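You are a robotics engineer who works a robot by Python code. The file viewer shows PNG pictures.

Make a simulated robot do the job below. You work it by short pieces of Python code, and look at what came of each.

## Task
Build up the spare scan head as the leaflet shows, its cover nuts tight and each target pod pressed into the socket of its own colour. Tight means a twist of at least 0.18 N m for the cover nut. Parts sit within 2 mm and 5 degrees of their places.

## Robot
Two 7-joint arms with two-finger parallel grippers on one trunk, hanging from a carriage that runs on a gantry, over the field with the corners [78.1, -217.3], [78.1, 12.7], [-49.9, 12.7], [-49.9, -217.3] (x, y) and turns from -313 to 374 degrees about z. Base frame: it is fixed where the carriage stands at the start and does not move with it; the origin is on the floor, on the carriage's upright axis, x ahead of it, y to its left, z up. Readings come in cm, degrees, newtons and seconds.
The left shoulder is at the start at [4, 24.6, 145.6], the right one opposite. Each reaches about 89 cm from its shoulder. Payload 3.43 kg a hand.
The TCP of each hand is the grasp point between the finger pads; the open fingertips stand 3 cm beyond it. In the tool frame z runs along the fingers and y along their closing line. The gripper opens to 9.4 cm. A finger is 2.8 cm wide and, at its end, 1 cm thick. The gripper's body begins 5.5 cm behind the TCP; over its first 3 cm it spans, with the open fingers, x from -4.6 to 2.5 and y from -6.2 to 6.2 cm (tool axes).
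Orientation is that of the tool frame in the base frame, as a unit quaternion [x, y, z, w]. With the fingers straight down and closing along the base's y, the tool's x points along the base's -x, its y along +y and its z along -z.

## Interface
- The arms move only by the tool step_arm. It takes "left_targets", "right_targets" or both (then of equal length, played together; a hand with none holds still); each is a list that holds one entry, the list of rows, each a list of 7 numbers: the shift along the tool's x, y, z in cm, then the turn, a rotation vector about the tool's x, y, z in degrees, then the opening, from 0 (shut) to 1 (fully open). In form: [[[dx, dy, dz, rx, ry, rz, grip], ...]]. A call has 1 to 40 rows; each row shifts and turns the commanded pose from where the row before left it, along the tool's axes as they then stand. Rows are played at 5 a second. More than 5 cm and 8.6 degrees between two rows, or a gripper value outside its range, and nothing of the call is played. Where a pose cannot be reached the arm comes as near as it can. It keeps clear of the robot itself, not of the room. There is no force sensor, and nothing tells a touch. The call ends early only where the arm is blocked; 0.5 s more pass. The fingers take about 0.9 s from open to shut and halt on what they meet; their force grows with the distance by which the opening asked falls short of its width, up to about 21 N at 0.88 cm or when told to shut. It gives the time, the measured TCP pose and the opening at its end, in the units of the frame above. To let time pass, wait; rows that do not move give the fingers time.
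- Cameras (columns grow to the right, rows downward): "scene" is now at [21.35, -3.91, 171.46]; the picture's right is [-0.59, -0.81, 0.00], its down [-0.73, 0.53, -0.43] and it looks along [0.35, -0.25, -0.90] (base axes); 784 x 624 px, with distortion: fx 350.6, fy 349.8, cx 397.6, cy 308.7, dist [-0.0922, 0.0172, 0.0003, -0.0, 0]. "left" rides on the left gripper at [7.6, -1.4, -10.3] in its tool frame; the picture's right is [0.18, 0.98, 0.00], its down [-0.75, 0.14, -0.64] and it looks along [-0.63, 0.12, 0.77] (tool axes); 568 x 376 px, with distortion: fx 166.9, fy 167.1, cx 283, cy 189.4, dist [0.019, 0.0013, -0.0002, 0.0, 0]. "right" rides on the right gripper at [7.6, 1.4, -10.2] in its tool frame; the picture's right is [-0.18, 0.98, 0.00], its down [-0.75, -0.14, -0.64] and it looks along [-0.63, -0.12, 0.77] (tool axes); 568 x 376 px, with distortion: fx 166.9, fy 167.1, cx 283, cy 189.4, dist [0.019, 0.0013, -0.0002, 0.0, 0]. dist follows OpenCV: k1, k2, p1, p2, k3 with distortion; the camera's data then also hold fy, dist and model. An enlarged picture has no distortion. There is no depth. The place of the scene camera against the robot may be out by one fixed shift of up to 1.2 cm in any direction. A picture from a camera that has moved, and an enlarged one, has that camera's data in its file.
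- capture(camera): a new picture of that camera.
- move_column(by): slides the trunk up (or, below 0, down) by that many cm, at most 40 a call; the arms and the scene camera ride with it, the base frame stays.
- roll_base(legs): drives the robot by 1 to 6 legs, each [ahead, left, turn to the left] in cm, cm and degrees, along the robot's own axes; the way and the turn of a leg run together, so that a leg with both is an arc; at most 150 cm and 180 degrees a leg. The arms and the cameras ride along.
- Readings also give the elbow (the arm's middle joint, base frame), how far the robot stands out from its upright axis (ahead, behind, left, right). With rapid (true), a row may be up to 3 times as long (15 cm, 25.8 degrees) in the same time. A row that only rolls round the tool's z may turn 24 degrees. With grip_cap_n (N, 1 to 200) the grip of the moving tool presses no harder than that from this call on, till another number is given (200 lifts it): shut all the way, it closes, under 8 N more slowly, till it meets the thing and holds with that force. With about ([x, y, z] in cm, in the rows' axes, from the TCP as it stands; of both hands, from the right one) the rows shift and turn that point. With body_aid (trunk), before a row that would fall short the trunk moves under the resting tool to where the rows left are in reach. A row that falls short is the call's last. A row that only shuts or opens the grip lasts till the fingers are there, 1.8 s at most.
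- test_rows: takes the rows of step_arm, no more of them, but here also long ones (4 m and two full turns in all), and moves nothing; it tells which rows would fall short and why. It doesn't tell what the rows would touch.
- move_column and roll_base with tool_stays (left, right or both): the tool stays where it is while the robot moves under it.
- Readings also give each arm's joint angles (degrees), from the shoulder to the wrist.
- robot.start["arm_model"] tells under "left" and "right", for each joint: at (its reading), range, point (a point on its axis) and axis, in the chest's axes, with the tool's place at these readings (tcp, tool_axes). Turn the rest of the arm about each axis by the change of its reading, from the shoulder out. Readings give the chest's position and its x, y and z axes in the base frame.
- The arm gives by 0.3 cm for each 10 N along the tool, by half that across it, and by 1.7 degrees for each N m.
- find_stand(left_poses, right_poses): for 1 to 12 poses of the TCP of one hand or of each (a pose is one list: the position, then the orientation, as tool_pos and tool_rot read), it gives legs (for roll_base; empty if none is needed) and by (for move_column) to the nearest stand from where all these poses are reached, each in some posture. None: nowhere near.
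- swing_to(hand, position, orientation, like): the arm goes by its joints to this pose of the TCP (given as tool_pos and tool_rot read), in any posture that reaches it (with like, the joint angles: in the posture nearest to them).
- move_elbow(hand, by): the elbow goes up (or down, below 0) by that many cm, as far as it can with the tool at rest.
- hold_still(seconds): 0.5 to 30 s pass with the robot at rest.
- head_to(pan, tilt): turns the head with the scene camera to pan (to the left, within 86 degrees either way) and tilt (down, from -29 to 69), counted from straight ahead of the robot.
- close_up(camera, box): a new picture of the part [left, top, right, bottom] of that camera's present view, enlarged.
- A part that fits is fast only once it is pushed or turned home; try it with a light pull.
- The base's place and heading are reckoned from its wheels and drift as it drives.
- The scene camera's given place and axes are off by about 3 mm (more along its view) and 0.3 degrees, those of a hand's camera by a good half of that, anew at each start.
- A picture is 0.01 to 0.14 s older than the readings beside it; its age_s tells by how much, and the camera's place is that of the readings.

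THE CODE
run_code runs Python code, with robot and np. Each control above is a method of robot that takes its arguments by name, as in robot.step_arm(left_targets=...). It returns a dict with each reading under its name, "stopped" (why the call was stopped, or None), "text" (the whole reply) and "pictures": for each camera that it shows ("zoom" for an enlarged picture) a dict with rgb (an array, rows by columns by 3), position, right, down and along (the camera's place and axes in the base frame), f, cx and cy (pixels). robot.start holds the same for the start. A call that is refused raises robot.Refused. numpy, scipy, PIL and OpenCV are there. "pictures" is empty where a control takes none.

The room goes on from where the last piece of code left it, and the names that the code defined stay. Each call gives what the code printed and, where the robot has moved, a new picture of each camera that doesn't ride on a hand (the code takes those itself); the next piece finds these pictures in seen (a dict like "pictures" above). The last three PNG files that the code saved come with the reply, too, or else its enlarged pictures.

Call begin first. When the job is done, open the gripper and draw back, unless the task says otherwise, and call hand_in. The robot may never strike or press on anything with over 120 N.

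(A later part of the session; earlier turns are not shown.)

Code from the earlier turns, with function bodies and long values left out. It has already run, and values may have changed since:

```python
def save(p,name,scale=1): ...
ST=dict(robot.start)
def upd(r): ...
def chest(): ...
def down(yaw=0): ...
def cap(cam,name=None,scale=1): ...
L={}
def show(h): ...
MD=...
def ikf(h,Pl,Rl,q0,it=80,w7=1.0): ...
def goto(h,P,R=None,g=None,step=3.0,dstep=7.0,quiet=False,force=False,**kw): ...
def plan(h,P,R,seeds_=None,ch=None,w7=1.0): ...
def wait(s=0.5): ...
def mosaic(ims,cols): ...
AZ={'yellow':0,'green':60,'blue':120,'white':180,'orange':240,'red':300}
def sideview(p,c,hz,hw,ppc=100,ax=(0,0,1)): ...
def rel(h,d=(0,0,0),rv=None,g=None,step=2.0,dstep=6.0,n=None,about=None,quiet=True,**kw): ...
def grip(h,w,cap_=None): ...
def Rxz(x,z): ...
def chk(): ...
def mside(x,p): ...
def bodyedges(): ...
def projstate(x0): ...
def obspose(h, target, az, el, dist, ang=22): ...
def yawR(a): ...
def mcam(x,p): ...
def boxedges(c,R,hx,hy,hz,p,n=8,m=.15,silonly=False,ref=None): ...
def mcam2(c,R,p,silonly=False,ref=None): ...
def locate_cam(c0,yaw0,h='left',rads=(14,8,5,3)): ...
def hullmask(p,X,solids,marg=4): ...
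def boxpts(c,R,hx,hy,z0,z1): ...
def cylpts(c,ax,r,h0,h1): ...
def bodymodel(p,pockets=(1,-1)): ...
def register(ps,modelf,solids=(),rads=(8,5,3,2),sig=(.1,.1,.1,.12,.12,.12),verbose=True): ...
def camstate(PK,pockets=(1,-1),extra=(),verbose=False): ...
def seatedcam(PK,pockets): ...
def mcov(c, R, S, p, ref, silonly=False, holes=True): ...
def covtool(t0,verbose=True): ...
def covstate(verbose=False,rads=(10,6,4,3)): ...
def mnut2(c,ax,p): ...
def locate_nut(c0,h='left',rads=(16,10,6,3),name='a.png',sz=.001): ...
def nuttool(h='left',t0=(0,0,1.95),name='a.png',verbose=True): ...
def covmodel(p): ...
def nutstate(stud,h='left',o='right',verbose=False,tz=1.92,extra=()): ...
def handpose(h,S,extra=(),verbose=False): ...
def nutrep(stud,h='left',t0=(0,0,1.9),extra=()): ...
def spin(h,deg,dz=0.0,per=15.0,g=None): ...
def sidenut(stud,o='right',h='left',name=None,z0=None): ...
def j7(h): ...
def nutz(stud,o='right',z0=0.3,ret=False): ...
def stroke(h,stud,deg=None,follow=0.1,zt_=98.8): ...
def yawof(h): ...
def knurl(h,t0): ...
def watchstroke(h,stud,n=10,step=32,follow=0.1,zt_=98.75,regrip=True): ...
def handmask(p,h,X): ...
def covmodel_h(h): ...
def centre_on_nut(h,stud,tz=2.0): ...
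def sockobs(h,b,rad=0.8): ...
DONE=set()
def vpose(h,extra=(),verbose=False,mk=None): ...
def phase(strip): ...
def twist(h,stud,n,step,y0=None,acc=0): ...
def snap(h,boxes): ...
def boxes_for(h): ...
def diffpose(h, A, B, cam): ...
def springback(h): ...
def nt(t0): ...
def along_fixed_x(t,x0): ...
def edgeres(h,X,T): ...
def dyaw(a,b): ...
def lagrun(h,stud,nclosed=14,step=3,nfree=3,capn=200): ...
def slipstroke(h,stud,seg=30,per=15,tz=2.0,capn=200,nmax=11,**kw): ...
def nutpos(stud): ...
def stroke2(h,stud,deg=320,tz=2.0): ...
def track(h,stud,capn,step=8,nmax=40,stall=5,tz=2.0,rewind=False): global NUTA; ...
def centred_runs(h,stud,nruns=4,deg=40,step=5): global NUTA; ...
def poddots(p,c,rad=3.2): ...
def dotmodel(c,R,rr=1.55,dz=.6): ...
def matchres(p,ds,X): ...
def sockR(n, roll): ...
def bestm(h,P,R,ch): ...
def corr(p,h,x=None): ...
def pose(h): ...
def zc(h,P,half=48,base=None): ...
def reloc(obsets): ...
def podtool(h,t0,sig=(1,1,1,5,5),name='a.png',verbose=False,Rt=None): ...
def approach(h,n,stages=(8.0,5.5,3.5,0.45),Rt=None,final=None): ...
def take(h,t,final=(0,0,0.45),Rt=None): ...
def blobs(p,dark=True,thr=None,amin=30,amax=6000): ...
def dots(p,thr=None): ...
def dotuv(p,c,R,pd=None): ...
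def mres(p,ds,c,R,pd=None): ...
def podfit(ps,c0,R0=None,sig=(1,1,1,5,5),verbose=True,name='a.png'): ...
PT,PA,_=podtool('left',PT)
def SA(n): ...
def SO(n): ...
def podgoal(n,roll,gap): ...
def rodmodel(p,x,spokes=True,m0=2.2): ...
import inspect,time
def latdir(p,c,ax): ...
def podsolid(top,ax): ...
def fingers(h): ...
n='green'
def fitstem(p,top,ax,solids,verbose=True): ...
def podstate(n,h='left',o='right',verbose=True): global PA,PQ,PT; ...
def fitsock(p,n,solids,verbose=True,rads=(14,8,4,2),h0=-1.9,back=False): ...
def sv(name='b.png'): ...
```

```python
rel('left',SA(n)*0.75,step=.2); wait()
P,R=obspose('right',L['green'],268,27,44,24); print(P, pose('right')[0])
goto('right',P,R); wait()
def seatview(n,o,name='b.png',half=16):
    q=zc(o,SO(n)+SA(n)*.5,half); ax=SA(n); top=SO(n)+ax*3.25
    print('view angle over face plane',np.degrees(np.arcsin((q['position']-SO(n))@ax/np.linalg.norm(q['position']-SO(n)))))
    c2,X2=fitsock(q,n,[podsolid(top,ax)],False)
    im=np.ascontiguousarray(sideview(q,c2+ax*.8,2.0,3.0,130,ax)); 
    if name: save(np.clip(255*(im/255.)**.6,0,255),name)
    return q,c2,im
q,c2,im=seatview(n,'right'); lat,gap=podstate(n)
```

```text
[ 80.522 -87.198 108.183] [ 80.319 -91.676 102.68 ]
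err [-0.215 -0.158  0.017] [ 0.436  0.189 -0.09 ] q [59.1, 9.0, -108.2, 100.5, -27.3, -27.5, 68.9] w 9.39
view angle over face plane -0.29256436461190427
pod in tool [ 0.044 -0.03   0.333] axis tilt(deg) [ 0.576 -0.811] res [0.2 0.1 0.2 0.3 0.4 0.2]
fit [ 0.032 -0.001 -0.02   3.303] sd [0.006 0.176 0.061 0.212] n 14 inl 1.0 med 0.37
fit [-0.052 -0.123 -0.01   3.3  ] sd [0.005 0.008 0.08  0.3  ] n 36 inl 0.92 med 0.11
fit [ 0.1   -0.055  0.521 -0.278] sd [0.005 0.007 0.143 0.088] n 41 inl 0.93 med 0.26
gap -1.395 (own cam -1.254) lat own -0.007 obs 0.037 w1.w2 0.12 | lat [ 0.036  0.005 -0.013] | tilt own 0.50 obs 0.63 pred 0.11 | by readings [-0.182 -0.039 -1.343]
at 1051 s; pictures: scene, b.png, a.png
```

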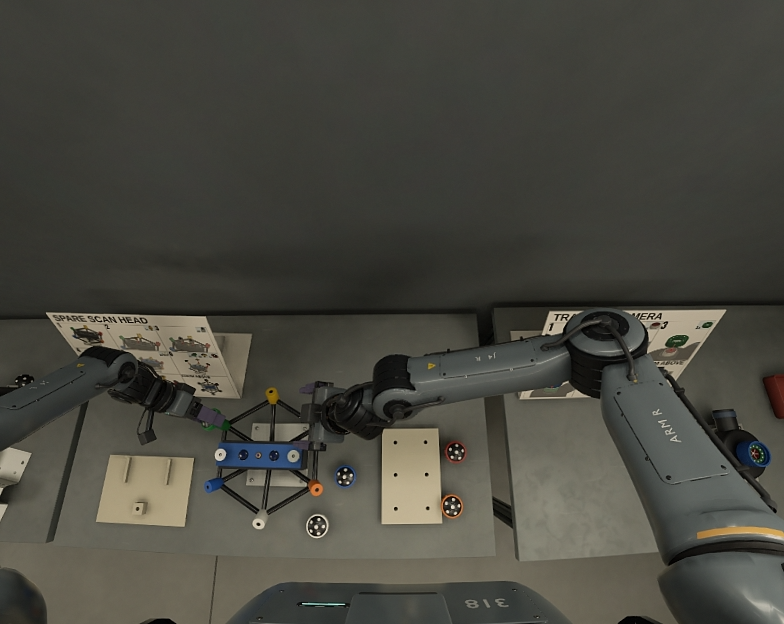

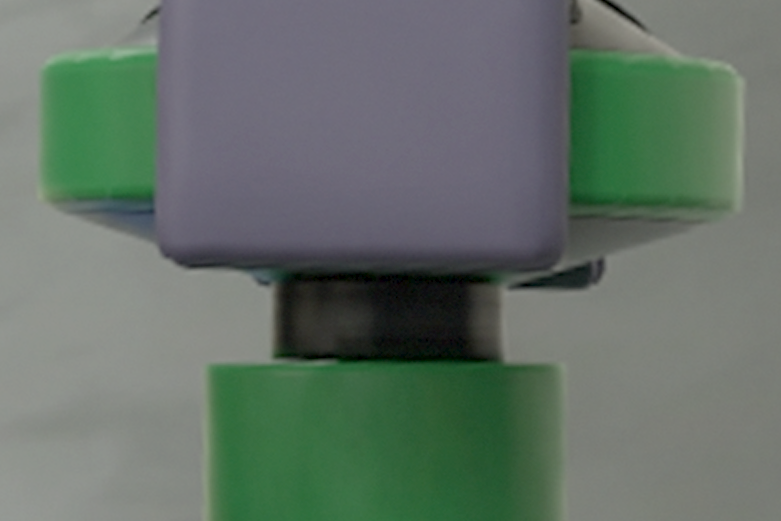

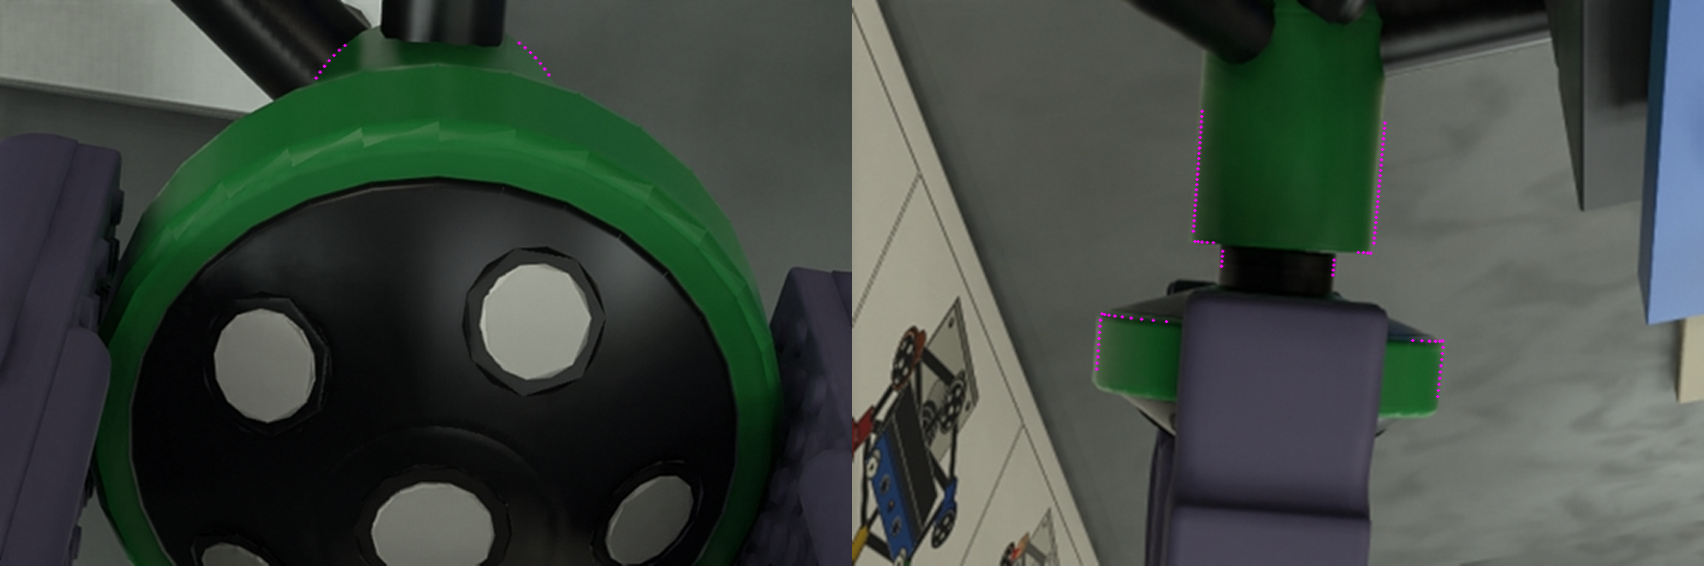

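```python
grip('left',6.5); grip('left',0,2); wait()
rel('left',SA(n)*0.8,step=.2); wait()
t,a,res=podtool('left',PT+[0,0,.5],name=None,Rt=Rxz([1,0,0],PA))
q,c2,im1=seatview(n,'right',None)
grip('left',7.2,200); rel('left',SA(n)*4,step=1); wait()
q,c2,im2=seatview(n,'right',None)
t2,a2,X3=fitstem(q,c2+SA(n)*3.25,SA(n),[cylpts(c2,SA(n),1.39,-2,0)]); print('tip depth',(t2-c2)@SA(n))
save(np.clip(255*(np.hstack([im1,im2])/255.)**.6,0,255),'b.png')
```

```text
width 6.46
width 5.37
pod in tool [ 0.097 -0.052  0.739] axis tilt(deg) [ 1.261 -1.595] res [0.2 0.1 0.2 0.3 0.4 0.1]
view angle over face plane -0.33227360542715567
width 7.18
view angle over face plane -0.3001780985155525
fit [-0.012  0.008  0.341  0.07 ] sd [0.004 0.005 0.11  0.066] n 54 inl 0.72 med 0.61
tip depth -1.3919136036203459
at 1060 s; pictures: scene, b.png
```

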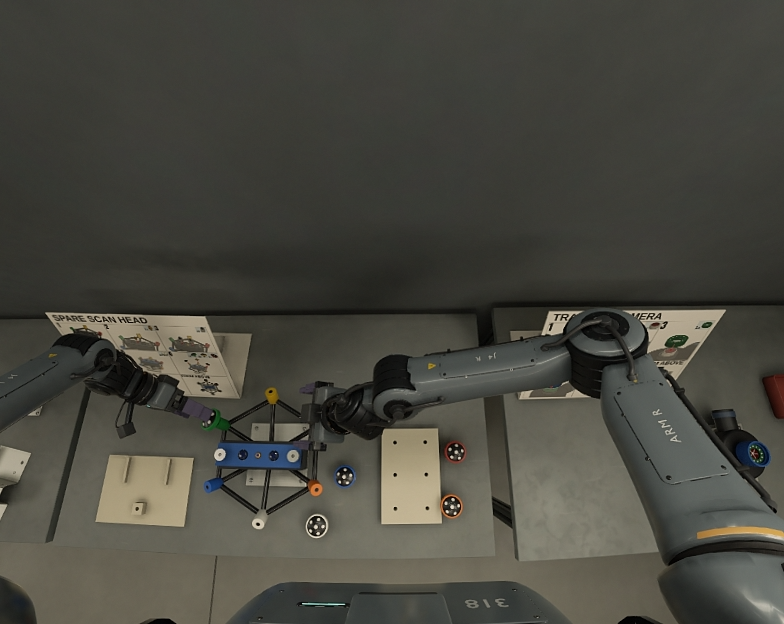

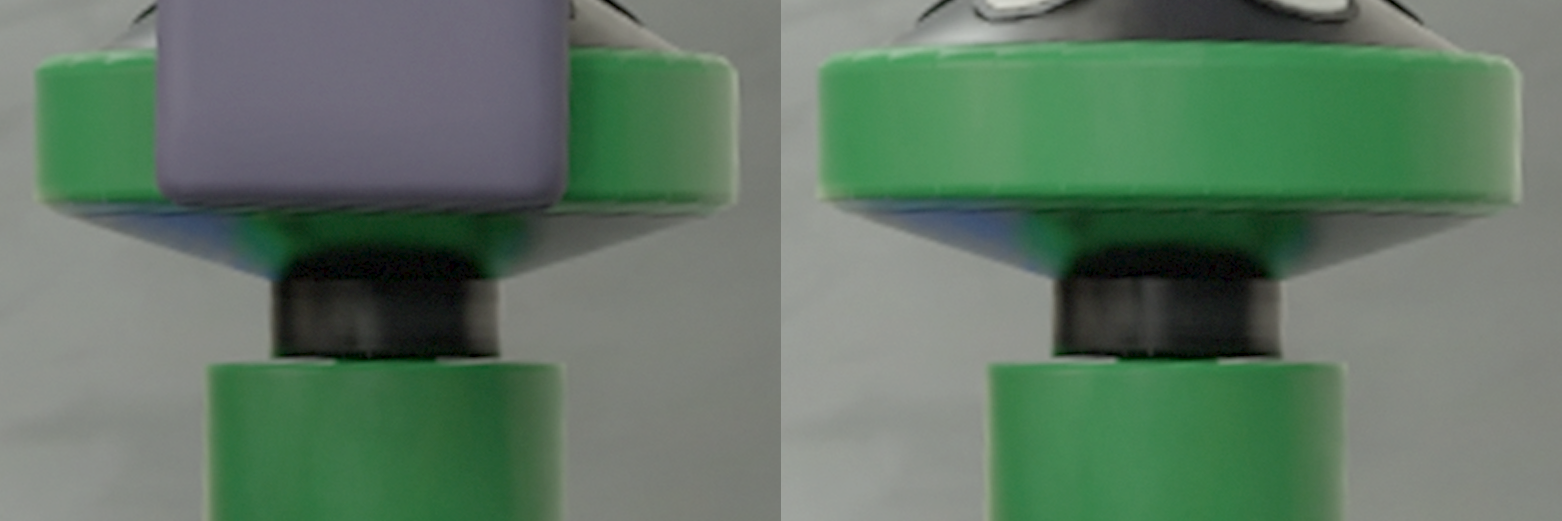

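```python
t,a,res=podtool('left',[.05,-.03,4.7],name=None,Rt=Rxz([1,0,0],PA))
grip('left',0,200)
R=pose('left')[1]; rel('left',R.apply(t-[0,0,3.2]),step=.5); wait(); P0=pose('left')[0]
ims=[]
for k in range(3):
    rel('left',-SA(n)*.4,step=.1); wait(); print('moved',(P0-pose('left')[0])@SA(n),'of',.4*(k+1))
    q,c2,im=seatview(n,'right',None); ims.append(im)
pz=zc('right',SO(n)+SA(n)*3,26); save(pz,'a.png')
rel('left',SA(n)*4,step=.7); wait()
q,c2,im=seatview(n,'right',None); ims.append(im)
t2,a2,X3=fitstem(q,c2+SA(n)*3.25,SA(n),[cylpts(c2,SA(n),1.39,-2,0)]); print('tip depth',(t2-c2)@SA(n))
save(np.clip(255*(mosaic(ims,2)/255.)**.6,0,255),'b.png')
```

```text
pod in tool [ 0.035 -0.006  4.746] axis tilt(deg) [ 0.574 -0.999] res [0.1 0.  0.2 0.2 0.1 0.1]
width 0.01
moved 0.3448114365004025 of 0.4
view angle over face plane -0.28907732836319094
moved 0.3995147790312712 of 0.8
view angle over face plane -0.31829796038081376
moved 0.408193062563376 of 1.2000000000000002
view angle over face plane -0.20331926360243074
view angle over face plane -0.2520075396553058
fit [-0.044  0.003  0.145 -0.003] sd [0.004 0.004 0.108 0.066] n 52 inl 0.85 med 0.43
tip depth -1.3967329370361685
at 1070 s; pictures: scene, a.png, b.png
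```

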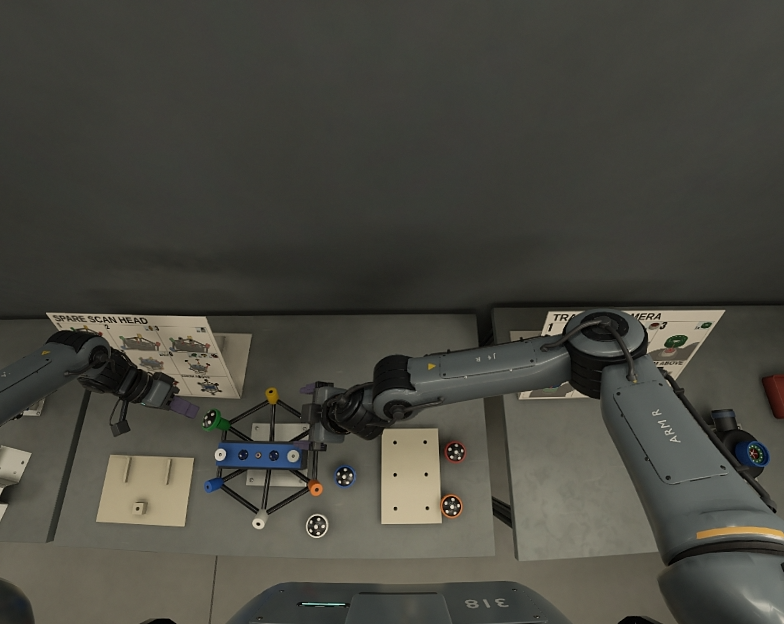

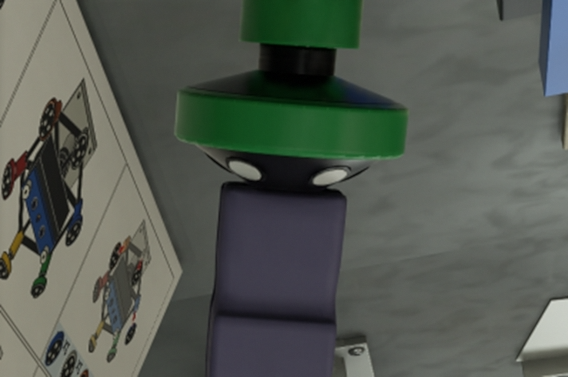

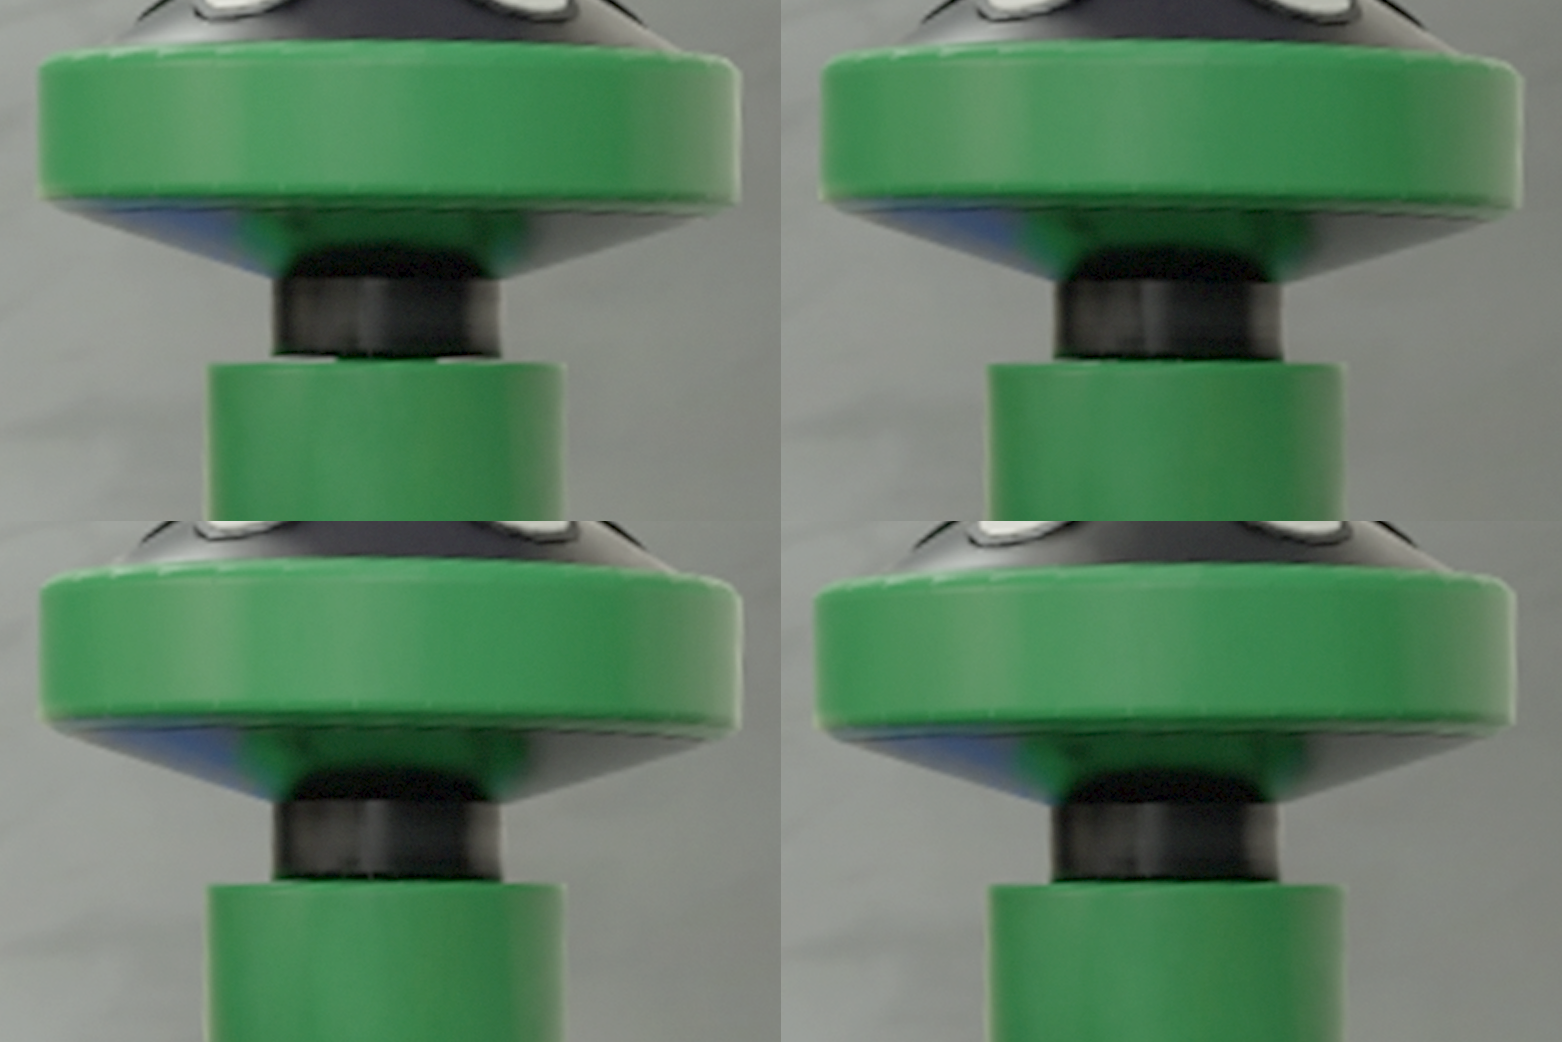

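```python
DONE.add('green')
rel('left',SA(n)*6+[0,0,3],step=2); show('left'); show('right')
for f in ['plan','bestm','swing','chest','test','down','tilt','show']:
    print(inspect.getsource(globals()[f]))
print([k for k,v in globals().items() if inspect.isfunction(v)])
```

```text
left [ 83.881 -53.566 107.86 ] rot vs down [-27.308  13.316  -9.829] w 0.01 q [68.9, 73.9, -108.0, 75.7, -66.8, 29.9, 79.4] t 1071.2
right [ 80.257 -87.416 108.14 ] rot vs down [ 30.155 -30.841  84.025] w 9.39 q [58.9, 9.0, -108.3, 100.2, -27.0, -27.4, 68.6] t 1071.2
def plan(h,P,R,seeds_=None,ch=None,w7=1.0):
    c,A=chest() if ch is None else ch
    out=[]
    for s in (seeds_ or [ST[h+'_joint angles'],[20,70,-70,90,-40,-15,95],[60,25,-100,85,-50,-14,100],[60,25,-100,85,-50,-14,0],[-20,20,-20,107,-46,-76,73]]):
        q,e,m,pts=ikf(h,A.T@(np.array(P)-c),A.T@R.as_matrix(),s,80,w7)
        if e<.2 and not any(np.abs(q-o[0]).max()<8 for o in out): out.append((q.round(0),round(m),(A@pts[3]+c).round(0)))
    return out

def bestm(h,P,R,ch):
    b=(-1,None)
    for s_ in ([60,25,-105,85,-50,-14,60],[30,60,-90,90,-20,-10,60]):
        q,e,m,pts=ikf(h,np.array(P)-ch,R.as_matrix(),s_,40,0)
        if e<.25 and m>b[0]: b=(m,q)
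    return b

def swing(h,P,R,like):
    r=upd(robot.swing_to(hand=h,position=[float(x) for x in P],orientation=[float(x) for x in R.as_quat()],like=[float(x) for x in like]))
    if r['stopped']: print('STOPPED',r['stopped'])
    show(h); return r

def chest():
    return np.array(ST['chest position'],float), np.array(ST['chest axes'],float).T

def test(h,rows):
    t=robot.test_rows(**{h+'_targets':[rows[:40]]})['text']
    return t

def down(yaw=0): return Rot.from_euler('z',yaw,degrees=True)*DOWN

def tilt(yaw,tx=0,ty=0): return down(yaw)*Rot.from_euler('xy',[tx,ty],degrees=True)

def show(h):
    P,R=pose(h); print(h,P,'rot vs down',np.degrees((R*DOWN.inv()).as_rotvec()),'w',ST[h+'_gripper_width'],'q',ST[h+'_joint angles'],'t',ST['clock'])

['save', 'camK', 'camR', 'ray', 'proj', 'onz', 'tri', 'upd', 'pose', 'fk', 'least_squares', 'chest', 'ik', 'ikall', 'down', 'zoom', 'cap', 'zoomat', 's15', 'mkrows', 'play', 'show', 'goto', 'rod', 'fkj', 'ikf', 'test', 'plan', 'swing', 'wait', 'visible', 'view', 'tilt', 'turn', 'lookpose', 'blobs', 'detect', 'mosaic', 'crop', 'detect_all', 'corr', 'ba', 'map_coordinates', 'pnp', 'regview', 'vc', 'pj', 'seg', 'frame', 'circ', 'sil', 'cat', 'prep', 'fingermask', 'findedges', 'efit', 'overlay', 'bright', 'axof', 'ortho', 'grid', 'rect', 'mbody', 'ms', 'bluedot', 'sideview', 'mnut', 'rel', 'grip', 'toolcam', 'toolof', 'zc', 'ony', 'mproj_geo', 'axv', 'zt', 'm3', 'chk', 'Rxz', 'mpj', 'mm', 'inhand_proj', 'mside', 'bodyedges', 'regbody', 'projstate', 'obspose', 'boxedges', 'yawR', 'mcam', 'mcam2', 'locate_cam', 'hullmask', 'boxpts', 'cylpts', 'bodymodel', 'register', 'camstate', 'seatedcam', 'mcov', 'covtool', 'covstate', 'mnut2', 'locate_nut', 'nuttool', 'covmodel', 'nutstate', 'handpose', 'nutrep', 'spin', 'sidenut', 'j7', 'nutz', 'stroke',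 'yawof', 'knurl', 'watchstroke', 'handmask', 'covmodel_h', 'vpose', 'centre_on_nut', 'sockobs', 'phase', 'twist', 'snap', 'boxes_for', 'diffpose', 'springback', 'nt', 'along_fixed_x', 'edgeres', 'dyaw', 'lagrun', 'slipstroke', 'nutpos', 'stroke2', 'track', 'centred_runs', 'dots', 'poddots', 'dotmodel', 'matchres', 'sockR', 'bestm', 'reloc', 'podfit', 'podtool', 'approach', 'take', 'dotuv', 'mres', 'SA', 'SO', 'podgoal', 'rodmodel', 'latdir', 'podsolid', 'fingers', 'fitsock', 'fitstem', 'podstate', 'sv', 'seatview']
at 1071 s; pictures: scene
```

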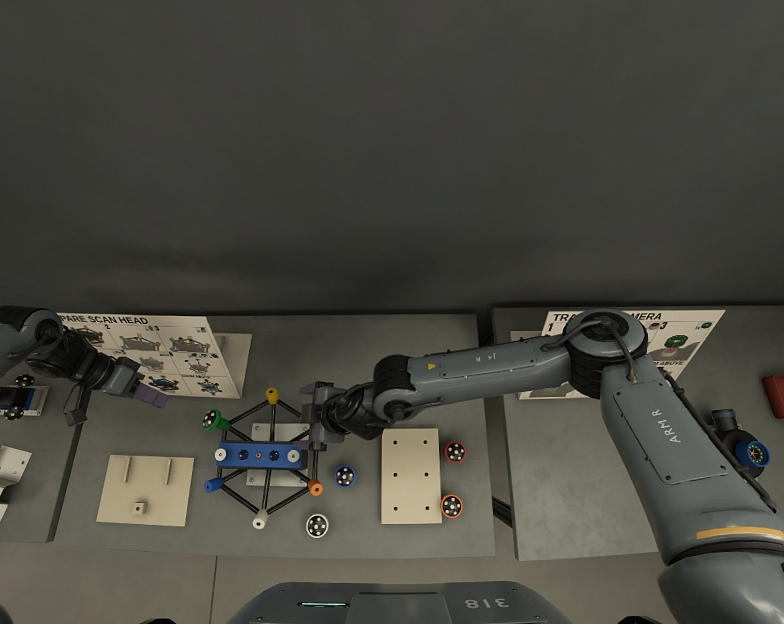

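```python
def elplane(n,az): return np.degrees(np.arctan(-np.cos(np.radians(az-AZ[n]))*np.tan(np.radians(30))))
def ikbest(h,P,R,ch,seeds=([60,25,-105,85,-50,-14,60],[30,60,-90,90,-20,-10,60])):
    b=(-1,None,None)
    for s_ in seeds:
        q,e,m,pts=ikf(h,np.array(P)-ch,R.as_matrix(),s_,40,0)
        if e<.25 and m>b[0]: b=(m,q,np.array(pts)+ch)
    return b
n='yellow'; t0=time.time()
for ch in ([54,-66,148],[62,-66,148],[54,-80,150],[62,-80,150]):
    ch=np.array(ch,float); print('CH',ch)
    for roll in (0,-30,30,60,-60):
        P=SO(n)+SA(n)*5; m,q,pts=ikbest('right',P,sockR(n,roll),ch); print('  roll',roll,round(m),None if q is None else (q.round(0),pts[3].round(0),pts[5].round(0)))
    for az in (100,110,135,145):
        P,R=obspose('left',L[n],az,elplane(n,az)+(6 if az<115 else 0),42,24); m,q,pts=ikbest('left',P,R,ch); print('  obs',az,P.round(0),round(m),None if q is None else (q.round(0),pts[3].round(0),pts[5].round(0)))
print(time.time()-t0)
```

```text
CH [ 54. -66. 148.]
  roll 0 20 (array([  75.,    6., -124.,   71.,  -64.,   24.,  -24.]), array([ 90., -92., 138.]), array([100., -73., 112.]))
  roll -30 20 (array([  75.,    6., -124.,   71.,  -64.,   24.,    6.]), array([ 90., -92., 138.]), array([100., -73., 112.]))
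  roll 30 20 (array([  75.,    6., -124.,   71.,  -64.,   24.,  -54.]), array([ 90., -92., 138.]), array([100., -73., 112.]))
  roll 60 20 (array([  75.,    6., -124.,   71.,  -64.,   24.,  -84.]), array([ 90., -92., 138.]), array([100., -73., 112.]))
  roll -60 20 (array([  75.,    6., -124.,   71.,  -64.,   24.,   36.]), array([ 90., -92., 138.]), array([100., -73., 112.]))
  obs 100 [ 84. -45. 100.] 34 (array([ 30.,  72., -84., 110., -15.,  16.,  30.]), array([ 65., -10., 137.]), array([ 82., -30., 111.]))
  obs 110 [ 80. -47. 103.] 18 (array([ 23.,  78., -84., 126.,  -6.,  -3.,  34.]), array([ 62.,  -9., 139.]), array([ 75., -34., 116.]))
  obs 135 [ 70. -54. 105.] 3 (array([ -1.,  65., -94., 141.,  42., -33.,   9.]), array([ 58., -12., 131.]), array([ 61., -44., 119.]))
  obs 145 [ 68. -57. 107.] 2 (array([-29.,  46., -76., 142.,  57., -36., -18.]), array([ 46., -19., 125.]), array([ 57., -50., 121.]))
CH [ 62. -66. 148.]
  roll 0 22 (array([  73.,   13., -121.,   89.,  -62.,   13.,  -14.]), array([ 98., -96., 137.]), array([100., -73., 112.]))
  roll -30 22 (array([  73.,   13., -121.,   89.,  -62.,   13.,   16.]), array([ 98., -96., 137.]), array([100., -73., 112.]))
  roll 30 22 (array([  73.,   13., -121.,   89.,  -62.,   13.,  -44.]), array([ 98., -96., 137.]), array([100., -73., 112.]))
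  roll 60 22 (array([  73.,   13., -121.,   89.,  -62.,   13.,  -74.]), array([ 98., -96., 137.]), array([100., -73., 112.]))
  roll -60 22 (array([  73.,   13., -121.,   89.,  -62.,   13.,   46.]), array([ 98., -96., 137.]), array([100., -73., 112.]))
  obs 100 [ 84. -45. 100.] 26 (array([ 21.,  78., -86., 118.,  -8.,  13.,  24.]), array([ 70.,  -9., 139.]), array([ 82., -30., 111.]))
  obs 110 [ 80. -47. 103.] 13 (array([ 19.,  82., -95., 131.,   6.,  -4.,  24.]), array([ 68.,  -8., 141.]), array([ 75., -34., 116.]))
  obs 135 [ 70. -54. 105.] 4 (array([-20.,  63., -93., 140.,  52., -21.,  -6.]), array([ 60., -13., 131.]), array([ 61., -44., 119.]))
  obs 145 [ 68. -57. 107.] 4 (array([-39.,  46., -83., 140.,  62., -21., -22.]), array([ 50., -19., 128.]), array([ 57., -50., 121.]))
CH [ 54. -80. 150.]
  roll 0 3 (array([  69.,  -20., -134.,   41.,  -62.,   40.,  -21.]), array([ 86., -91., 137.]), array([100., -73., 112.]))
  roll -30 3 (array([  69.,  -20., -134.,   41.,  -62.,   40.,    9.]), array([ 86., -91., 137.]), array([100., -73., 112.]))
  roll 30 3 (array([  69.,  -20., -134.,   41.,  -62.,   40.,  -51.]), array([ 86., -91., 137.]), array([100., -73., 112.]))
  roll 60 3 (array([  69.,  -20., -134.,   41.,  -62.,   40.,  -81.]), array([ 86., -91., 137.]), array([100., -73., 112.]))
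  roll -60 3 (array([  69.,  -20., -134.,   41.,  -62.,   40.,   39.]), array([ 86., -91., 137.]), array([100., -73., 112.]))
  obs 100 [ 84. -45. 100.] 49 (array([ 30.,  78., -85.,  95., -17.,  37.,  23.]), array([ 63., -23., 142.]), array([ 82., -30., 111.]))
  obs 110 [ 80. -47. 103.] 32 (array([ 22.,  88., -85., 112.,  -4.,  21.,  31.]), array([ 60., -22., 146.]), array([ 75., -34., 116.]))
  obs 135 [ 70. -54. 105.] 10 (array([  6.,  89., -98., 134.,  32.,  -9.,  29.]), array([ 58., -22., 146.]), array([ 61., -44., 119.]))
  obs 145 [ 68. -57. 107.] 4 (array([ -6.,  80., -97., 140.,  49., -21.,  19.]), array([ 57., -23., 141.]), array([ 57., -50., 121.]))
CH [ 62. -80. 150.]
  roll 0 13 (array([  67.,  -10., -120.,   64.,  -64.,   19.,  -13.]), array([ 96., -96., 136.]), array([100., -73., 112.]))
  roll -30 13 (array([  67.,  -10., -120.,   64.,  -64.,   19.,   17.]), array([ 96., -96., 136.]), array([100., -73., 112.]))
  roll 30 13 (array([  67.,  -10., -120.,   64.,  -64.,   19.,  -43.]), array([ 96., -96., 136.]), array([100., -73., 112.]))
  roll 60 13 (array([  67.,  -10., -120.,   64.,  -64.,   19.,  -73.]), array([ 96., -96., 136.]), array([100., -73., 112.]))
  roll -60 13 (array([  67.,  -10., -120.,   64.,  -64.,   19.,   47.]), array([ 96., -96., 136.]), array([100., -73., 112.]))
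  obs 100 [ 84. -45. 100.] 42 (array([ 20.,  85., -86., 102.,  -8.,  36.,  20.]), array([ 68., -22., 144.]), array([ 82., -30., 111.]))
  obs 110 [ 80. -47. 103.] 27 (array([ 12.,  93., -89., 117.,   6.,  21.,  25.]), array([ 66., -21., 149.]), array([ 75., -34., 116.]))
  obs 135 [ 70. -54. 105.] 11 (array([  -9.,   86., -101.,  133.,   46.,   -2.,   18.]), array([ 65., -22., 145.]), array([ 61., -44., 119.]))
  obs 145 [ 68. -57. 107.] 6 (array([-23.,  76., -97., 138.,  60., -10.,   9.]), array([ 61., -23., 140.]), array([ 57., -50., 121.]))
1.616044282913208
at 1071 s; pictures: none, as the robot has not moved
```

```python
print(MD['right']['rg'])
c=chest()[0]
for h,P,R in(('left',c+[32,36,-35],down(-90)),('right',c+[32,-30,-35],down(120))):
    print(h,P,plan(h,P,R)[:2])
rel('right',[0,-4,10],step=3); rel('left',[0,0,10],step=3); show('left'); show('right')
```

```text
[[ -66.  170.]
 [ -23.  147.]
 [-147.  147.]
 [   2.  144.]
 [ -84.   84.]
 [-115.  115.]
 [-172.  172.]]
left [ 85.17 -68.82 119.55] [(array([  96.,   77., -114.,  129.,  -74.,  -11.,   51.]), 10, array([ 68., -48., 154.]))]
right [  85.17 -134.82  119.55] [(array([ 100.,   65., -120.,  132.,  -71.,  -11.,   34.]), 12, array([  74., -159.,  156.]))]
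left [ 83.751 -53.466 117.92 ] rot vs down [-27.17   13.305  -9.821] w 0.01 q [81.9, 82.9, -104.4, 86.2, -82.7, 27.0, 79.9] t 1074.3
right [ 80.399 -91.526 118.04 ] rot vs down [ 30.177 -30.992  84.084] w 9.39 q [69.0, 16.4, -101.7, 118.1, -39.7, -28.5, 83.2] t 1074.3
at 1074 s; pictures: scene
```

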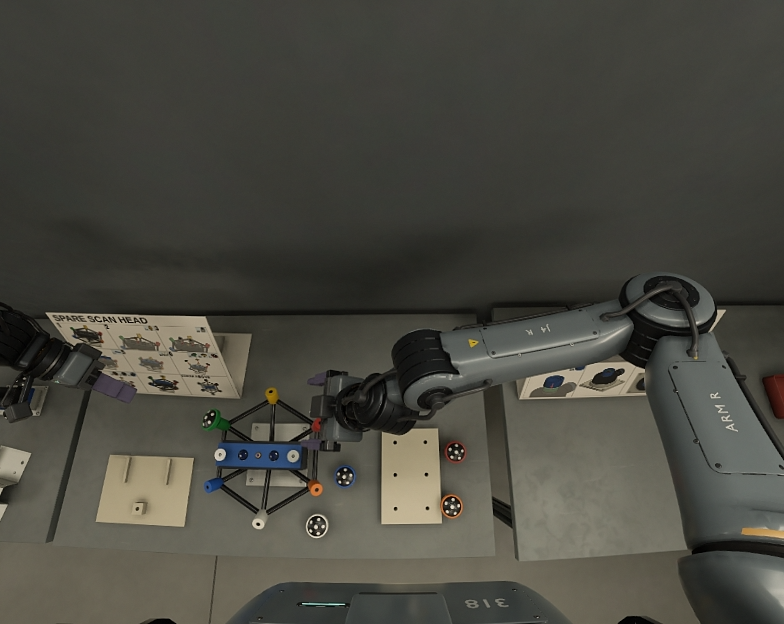

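```python
n='yellow'
PO,RO=obspose('left',L[n],100,elplane(n,100)+3,42,24)
goto('left',[80,-72,116],RO,g=1)
goto('right',[85,-132,114],down(170),g=7/9.4)
c=chest()[0]; print(c)
r=upd(robot.roll_base(legs=[[56-c[0],-66-c[1],0]])); print(r['stopped'],chest()[0])
r=upd(robot.move_column(by=148-chest()[0][2])); print(r['stopped'],chest()[0]); show('left'); show('right')
```

```text
err [-0.116 -0.037  0.   ] [-0.011  0.075  0.292] q [69.4, 96.7, -116.9, 117.1, -21.5, 35.4, 27.1] w 9.37
err [0.023 0.007 0.28 ] [-0.466 -0.075 -0.165] q [90.4, 57.2, -121.3, 127.8, -64.8, -18.5, -13.4] w 7.03
[  53.26 -104.92  154.77]
None [ 56.27 -66.09 154.78]
None [ 56.35 -66.04 148.13]
left [ 83.284 -33.217 109.34 ] rot vs down [-39.805 -47.283 -72.654] w 9.37 q [78.1, 96.1, -126.1, 115.9, -21.8, 35.2, 26.4] t 1084.6
right [ 87.964 -93.284 107.56 ] rot vs down [ -0.341   0.51  169.492] w 7.03 q [90.3, 57.0, -121.5, 127.7, -64.6, -18.6, -13.4] t 1084.6
at 1085 s; pictures: scene
```

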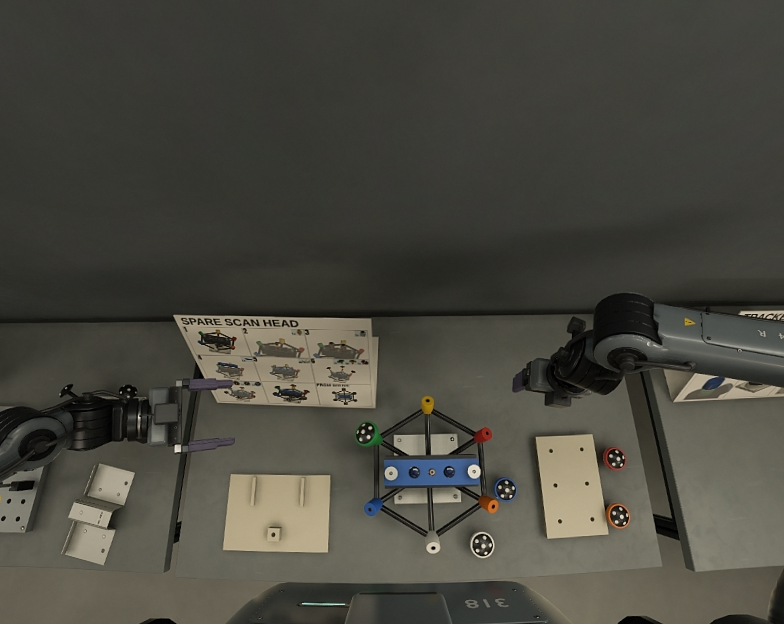

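```python
goto('right',[88,-85,108],down(180)); wait()
obs=[]; ims=[]
for h in('left','right'):
    b=cap(h); ims.append(b['rgb']); o=sockobs(h,b,1.5)[1]; print(h,len(o)); obs.append(o)
reloc(obs); save(np.hstack(ims),'a.png')
```

```text
err [-0.049 -0.124 -0.16 ] [-0.     0.115  0.162] q [87.9, 41.8, -117.3, 127.1, -67.4, -17.9, -8.6] w 7.03
left 1
right 1
reloc [ 0.03  -0.089 -0.006] res px [-0.2  0.3 -0.1 -0. ]
at 1087 s; pictures: scene, a.png
```

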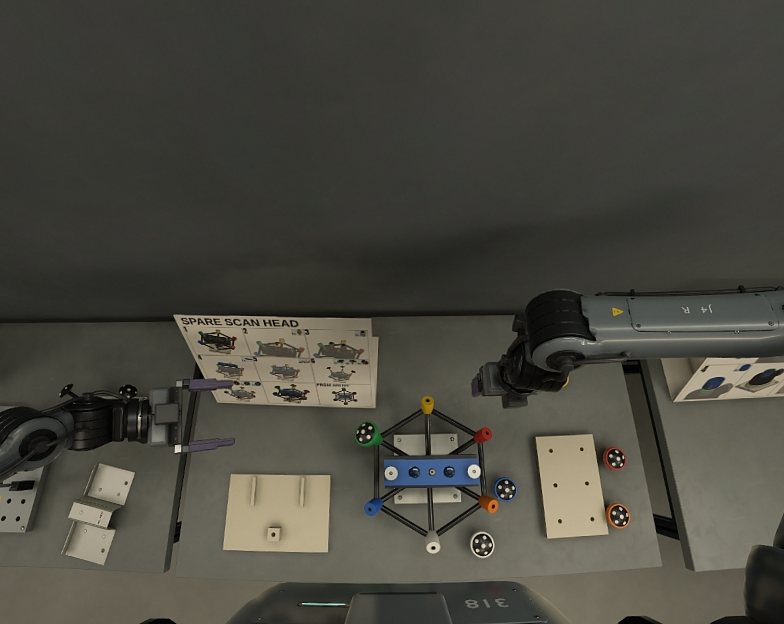

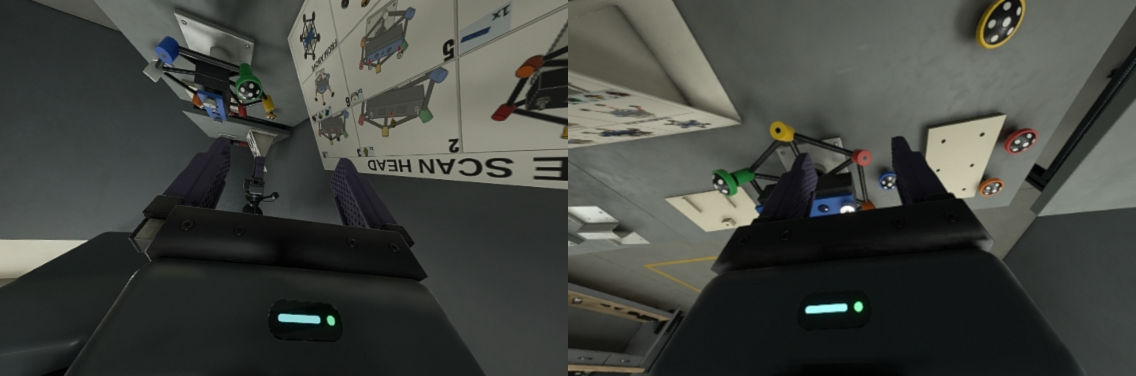

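```python
n='yellow'; h='right'
goto(h,[L[n+'pod'][0],L[n+'pod'][1],100],down(180)); goto(h,L[n+'pod']+[0,0,11],down(180)); wait()
t=approach(h,n); print(t)
```

```text
err [-0.157  0.168  0.04 ] [ 0.114  0.344 -0.073] q [83.9, 67.4, -122.9, 101.6, -52.6, -9.3, -58.5] w 7.03
err [ 0.044 -0.141  0.118] [-0.114 -0.115 -0.188] q [77.9, 63.4, -123.4, 95.7, -46.2, -9.4, -59.9] w 7.03
pod in tool [-0.068 -0.19   7.896] axis tilt(deg) [0.151 0.156] res [0.1 0.  0.1 0.1 0.  0.1]
pod in tool [ 0.032 -0.047  5.477] axis tilt(deg) [0.171 0.063] res [0.1 0.1 0.1 0.  0.1 0.1]
pod in tool [0.016 0.086 3.542] axis tilt(deg) [ 0.239 -0.094] res [0.1 0.1 0.1 0.  0.1 0.1]
pod in tool [-0.004 -0.075  0.346] axis tilt(deg) [ 0.324 -0.055] res [0.2 0.3 0.2 0.1 0.1 0. ]
[-0.004 -0.075  0.346]
at 1097 s; pictures: scene, a.png
```

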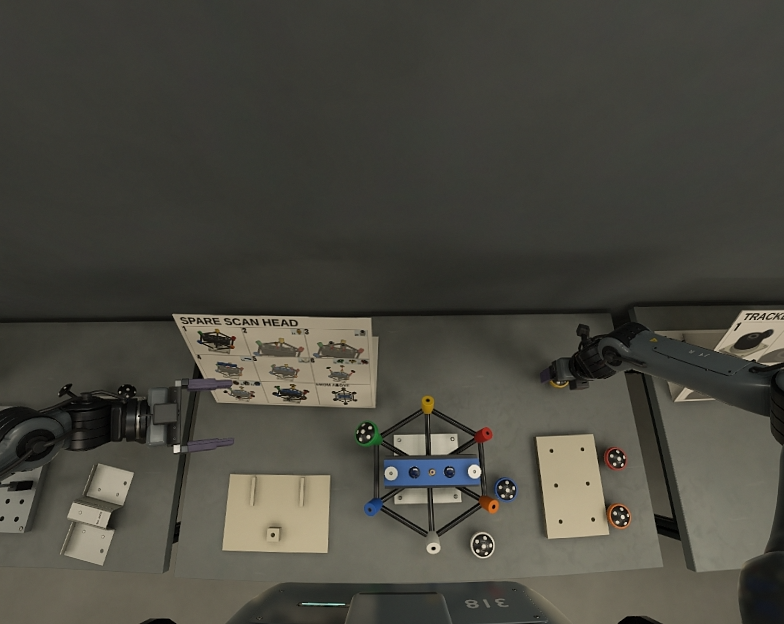

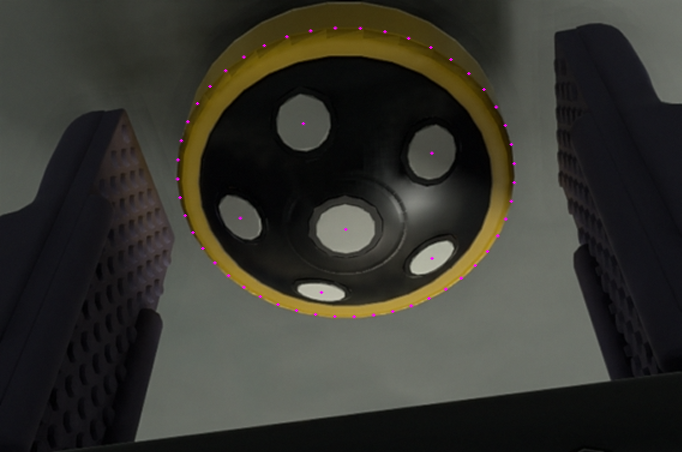

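```python
PT,PA,res=take(h,t)
assert 5.1<ST[h+'_gripper_width']<5.5
rel(h,[0,0,18],step=3)
P,R=podgoal(n,0,6); print(P)
goto(h,[P[0]-2,P[1]-8,104],R); goto(h,P,R); goto(h,*podgoal(n,0,2.0),step=1); wait()
goto('left',PO+[0,0,6],RO); goto('left',PO,RO); wait()
lat,gap=podstate(n,'right','left')
```

```text
width 5.32
width 5.25
pod in tool [ 0.014 -0.029  0.494] axis tilt(deg) [ 0.395 -0.202] res [ 0.2  0.2  0.2  0.1  0.1 87.5]
[ 93.17  -73.334 101.232]
err [ 0.017  0.378 -0.2  ] [-0.039 -0.17   0.212] q [81.8, 24.2, -116.0, 91.7, -72.6, 18.7, -24.5] w 5.25
err [ 0.097 -0.186 -0.102] [-0.18  -0.17   0.131] q [77.8, 10.6, -115.3, 77.2, -72.3, 21.2, -24.3] w 5.25
err [-0.324 -0.031  0.042] [-0.069  0.413  0.102] q [74.6, 10.0, -117.6, 77.1, -68.7, 19.3, -23.2] w 5.25
err [ 0.163 -0.243  0.25 ] [-0.088  0.14   0.244] q [68.6, 78.3, -128.0, 119.7, -2.8, 18.2, 34.9] w 9.37
err [ 0.073  0.027 -0.11 ] [-0.126 -0.234  0.073] q [55.7, 70.2, -123.1, 108.6, 4.6, 20.7, 33.1] w 9.37
pod in tool [ 0.041 -0.022  0.45 ] axis tilt(deg) [ 0.277 -0.046] res [ 0.1  0.2 87.9  0.2  0.2 59.1]
fit [-0.099  0.44   0.078  3.419] sd [0.002 0.042 0.013 0.033] n 87 inl 0.87 med 0.31
fit [ 0.07  -0.011  0.03   3.3  ] sd [0.004 0.005 0.064 0.3  ] n 90 inl 0.89 med 0.1
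fit [ 0.009 -0.152 -0.188  0.155] sd [0.005 0.008 0.153 0.082] n 68 inl 0.85 med 0.32
gap 1.918 (own cam 1.682) lat own -0.108 obs 0.180 w1.w2 -0.42 | lat [-0.144 -0.076  0.083] | tilt own -0.12 obs -0.36 pred -0.18 | by readings [-0.105  0.162  2.07 ]
at 1112 s; pictures: scene, a.png
```

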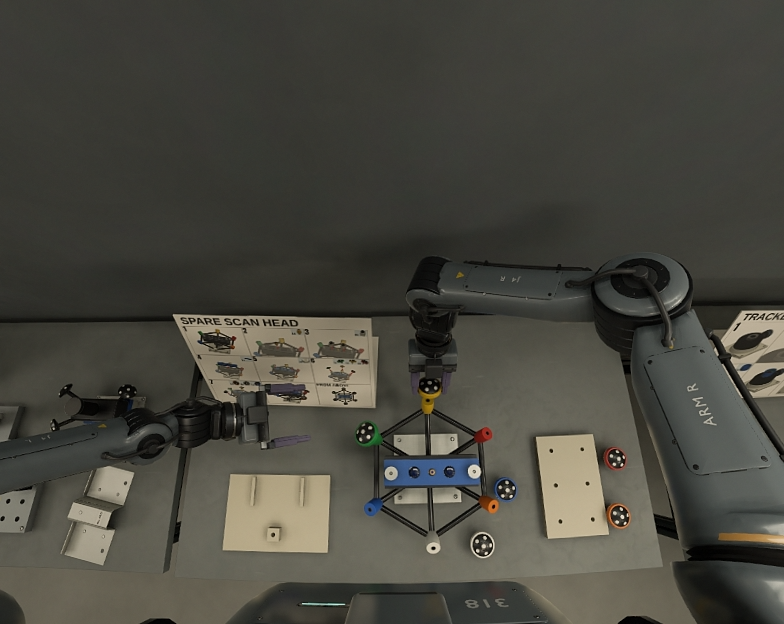

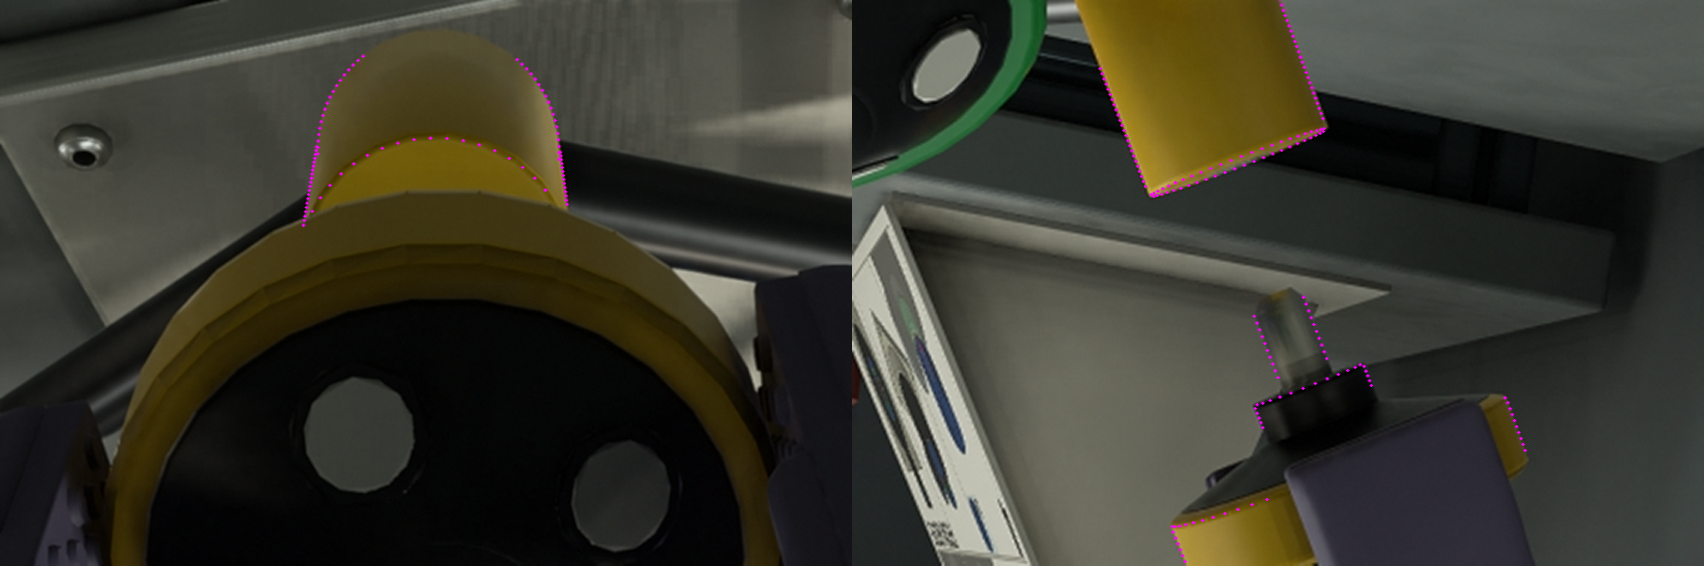

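```python
rel(h,-lat-SA(n)*(gap-.55),step=.5); wait()
lat,gap=podstate(n,'right','left'); sv();
```

```text
pod in tool [ 0.035 -0.022  0.455] axis tilt(deg) [ 0.316 -0.061] res [ 0.1  0.2 87.8  0.2  0.2 59. ]
fit [-0.009 -0.001  0.025  3.303] sd [0.004 0.17  0.029 0.182] n 30 inl 1.0 med 0.14
fit [ 0.07  -0.015  0.028  3.3  ] sd [0.003 0.005 0.063 0.3  ] n 92 inl 0.9 med 0.1
fit [ 0.033 -0.078 -0.299  0.308] sd [0.006 0.007 0.164 0.111] n 62 inl 0.92 med 0.48
gap 0.662 (own cam 0.621) lat own -0.019 obs -0.095 w1.w2 -0.40 | lat [ 0.092 -0.04  -0.053] | tilt own 0.01 obs -0.49 pred -0.19 | by readings [ 0.031 -0.143  0.739]
at 1113 s; pictures: scene, a.png, b.png
```

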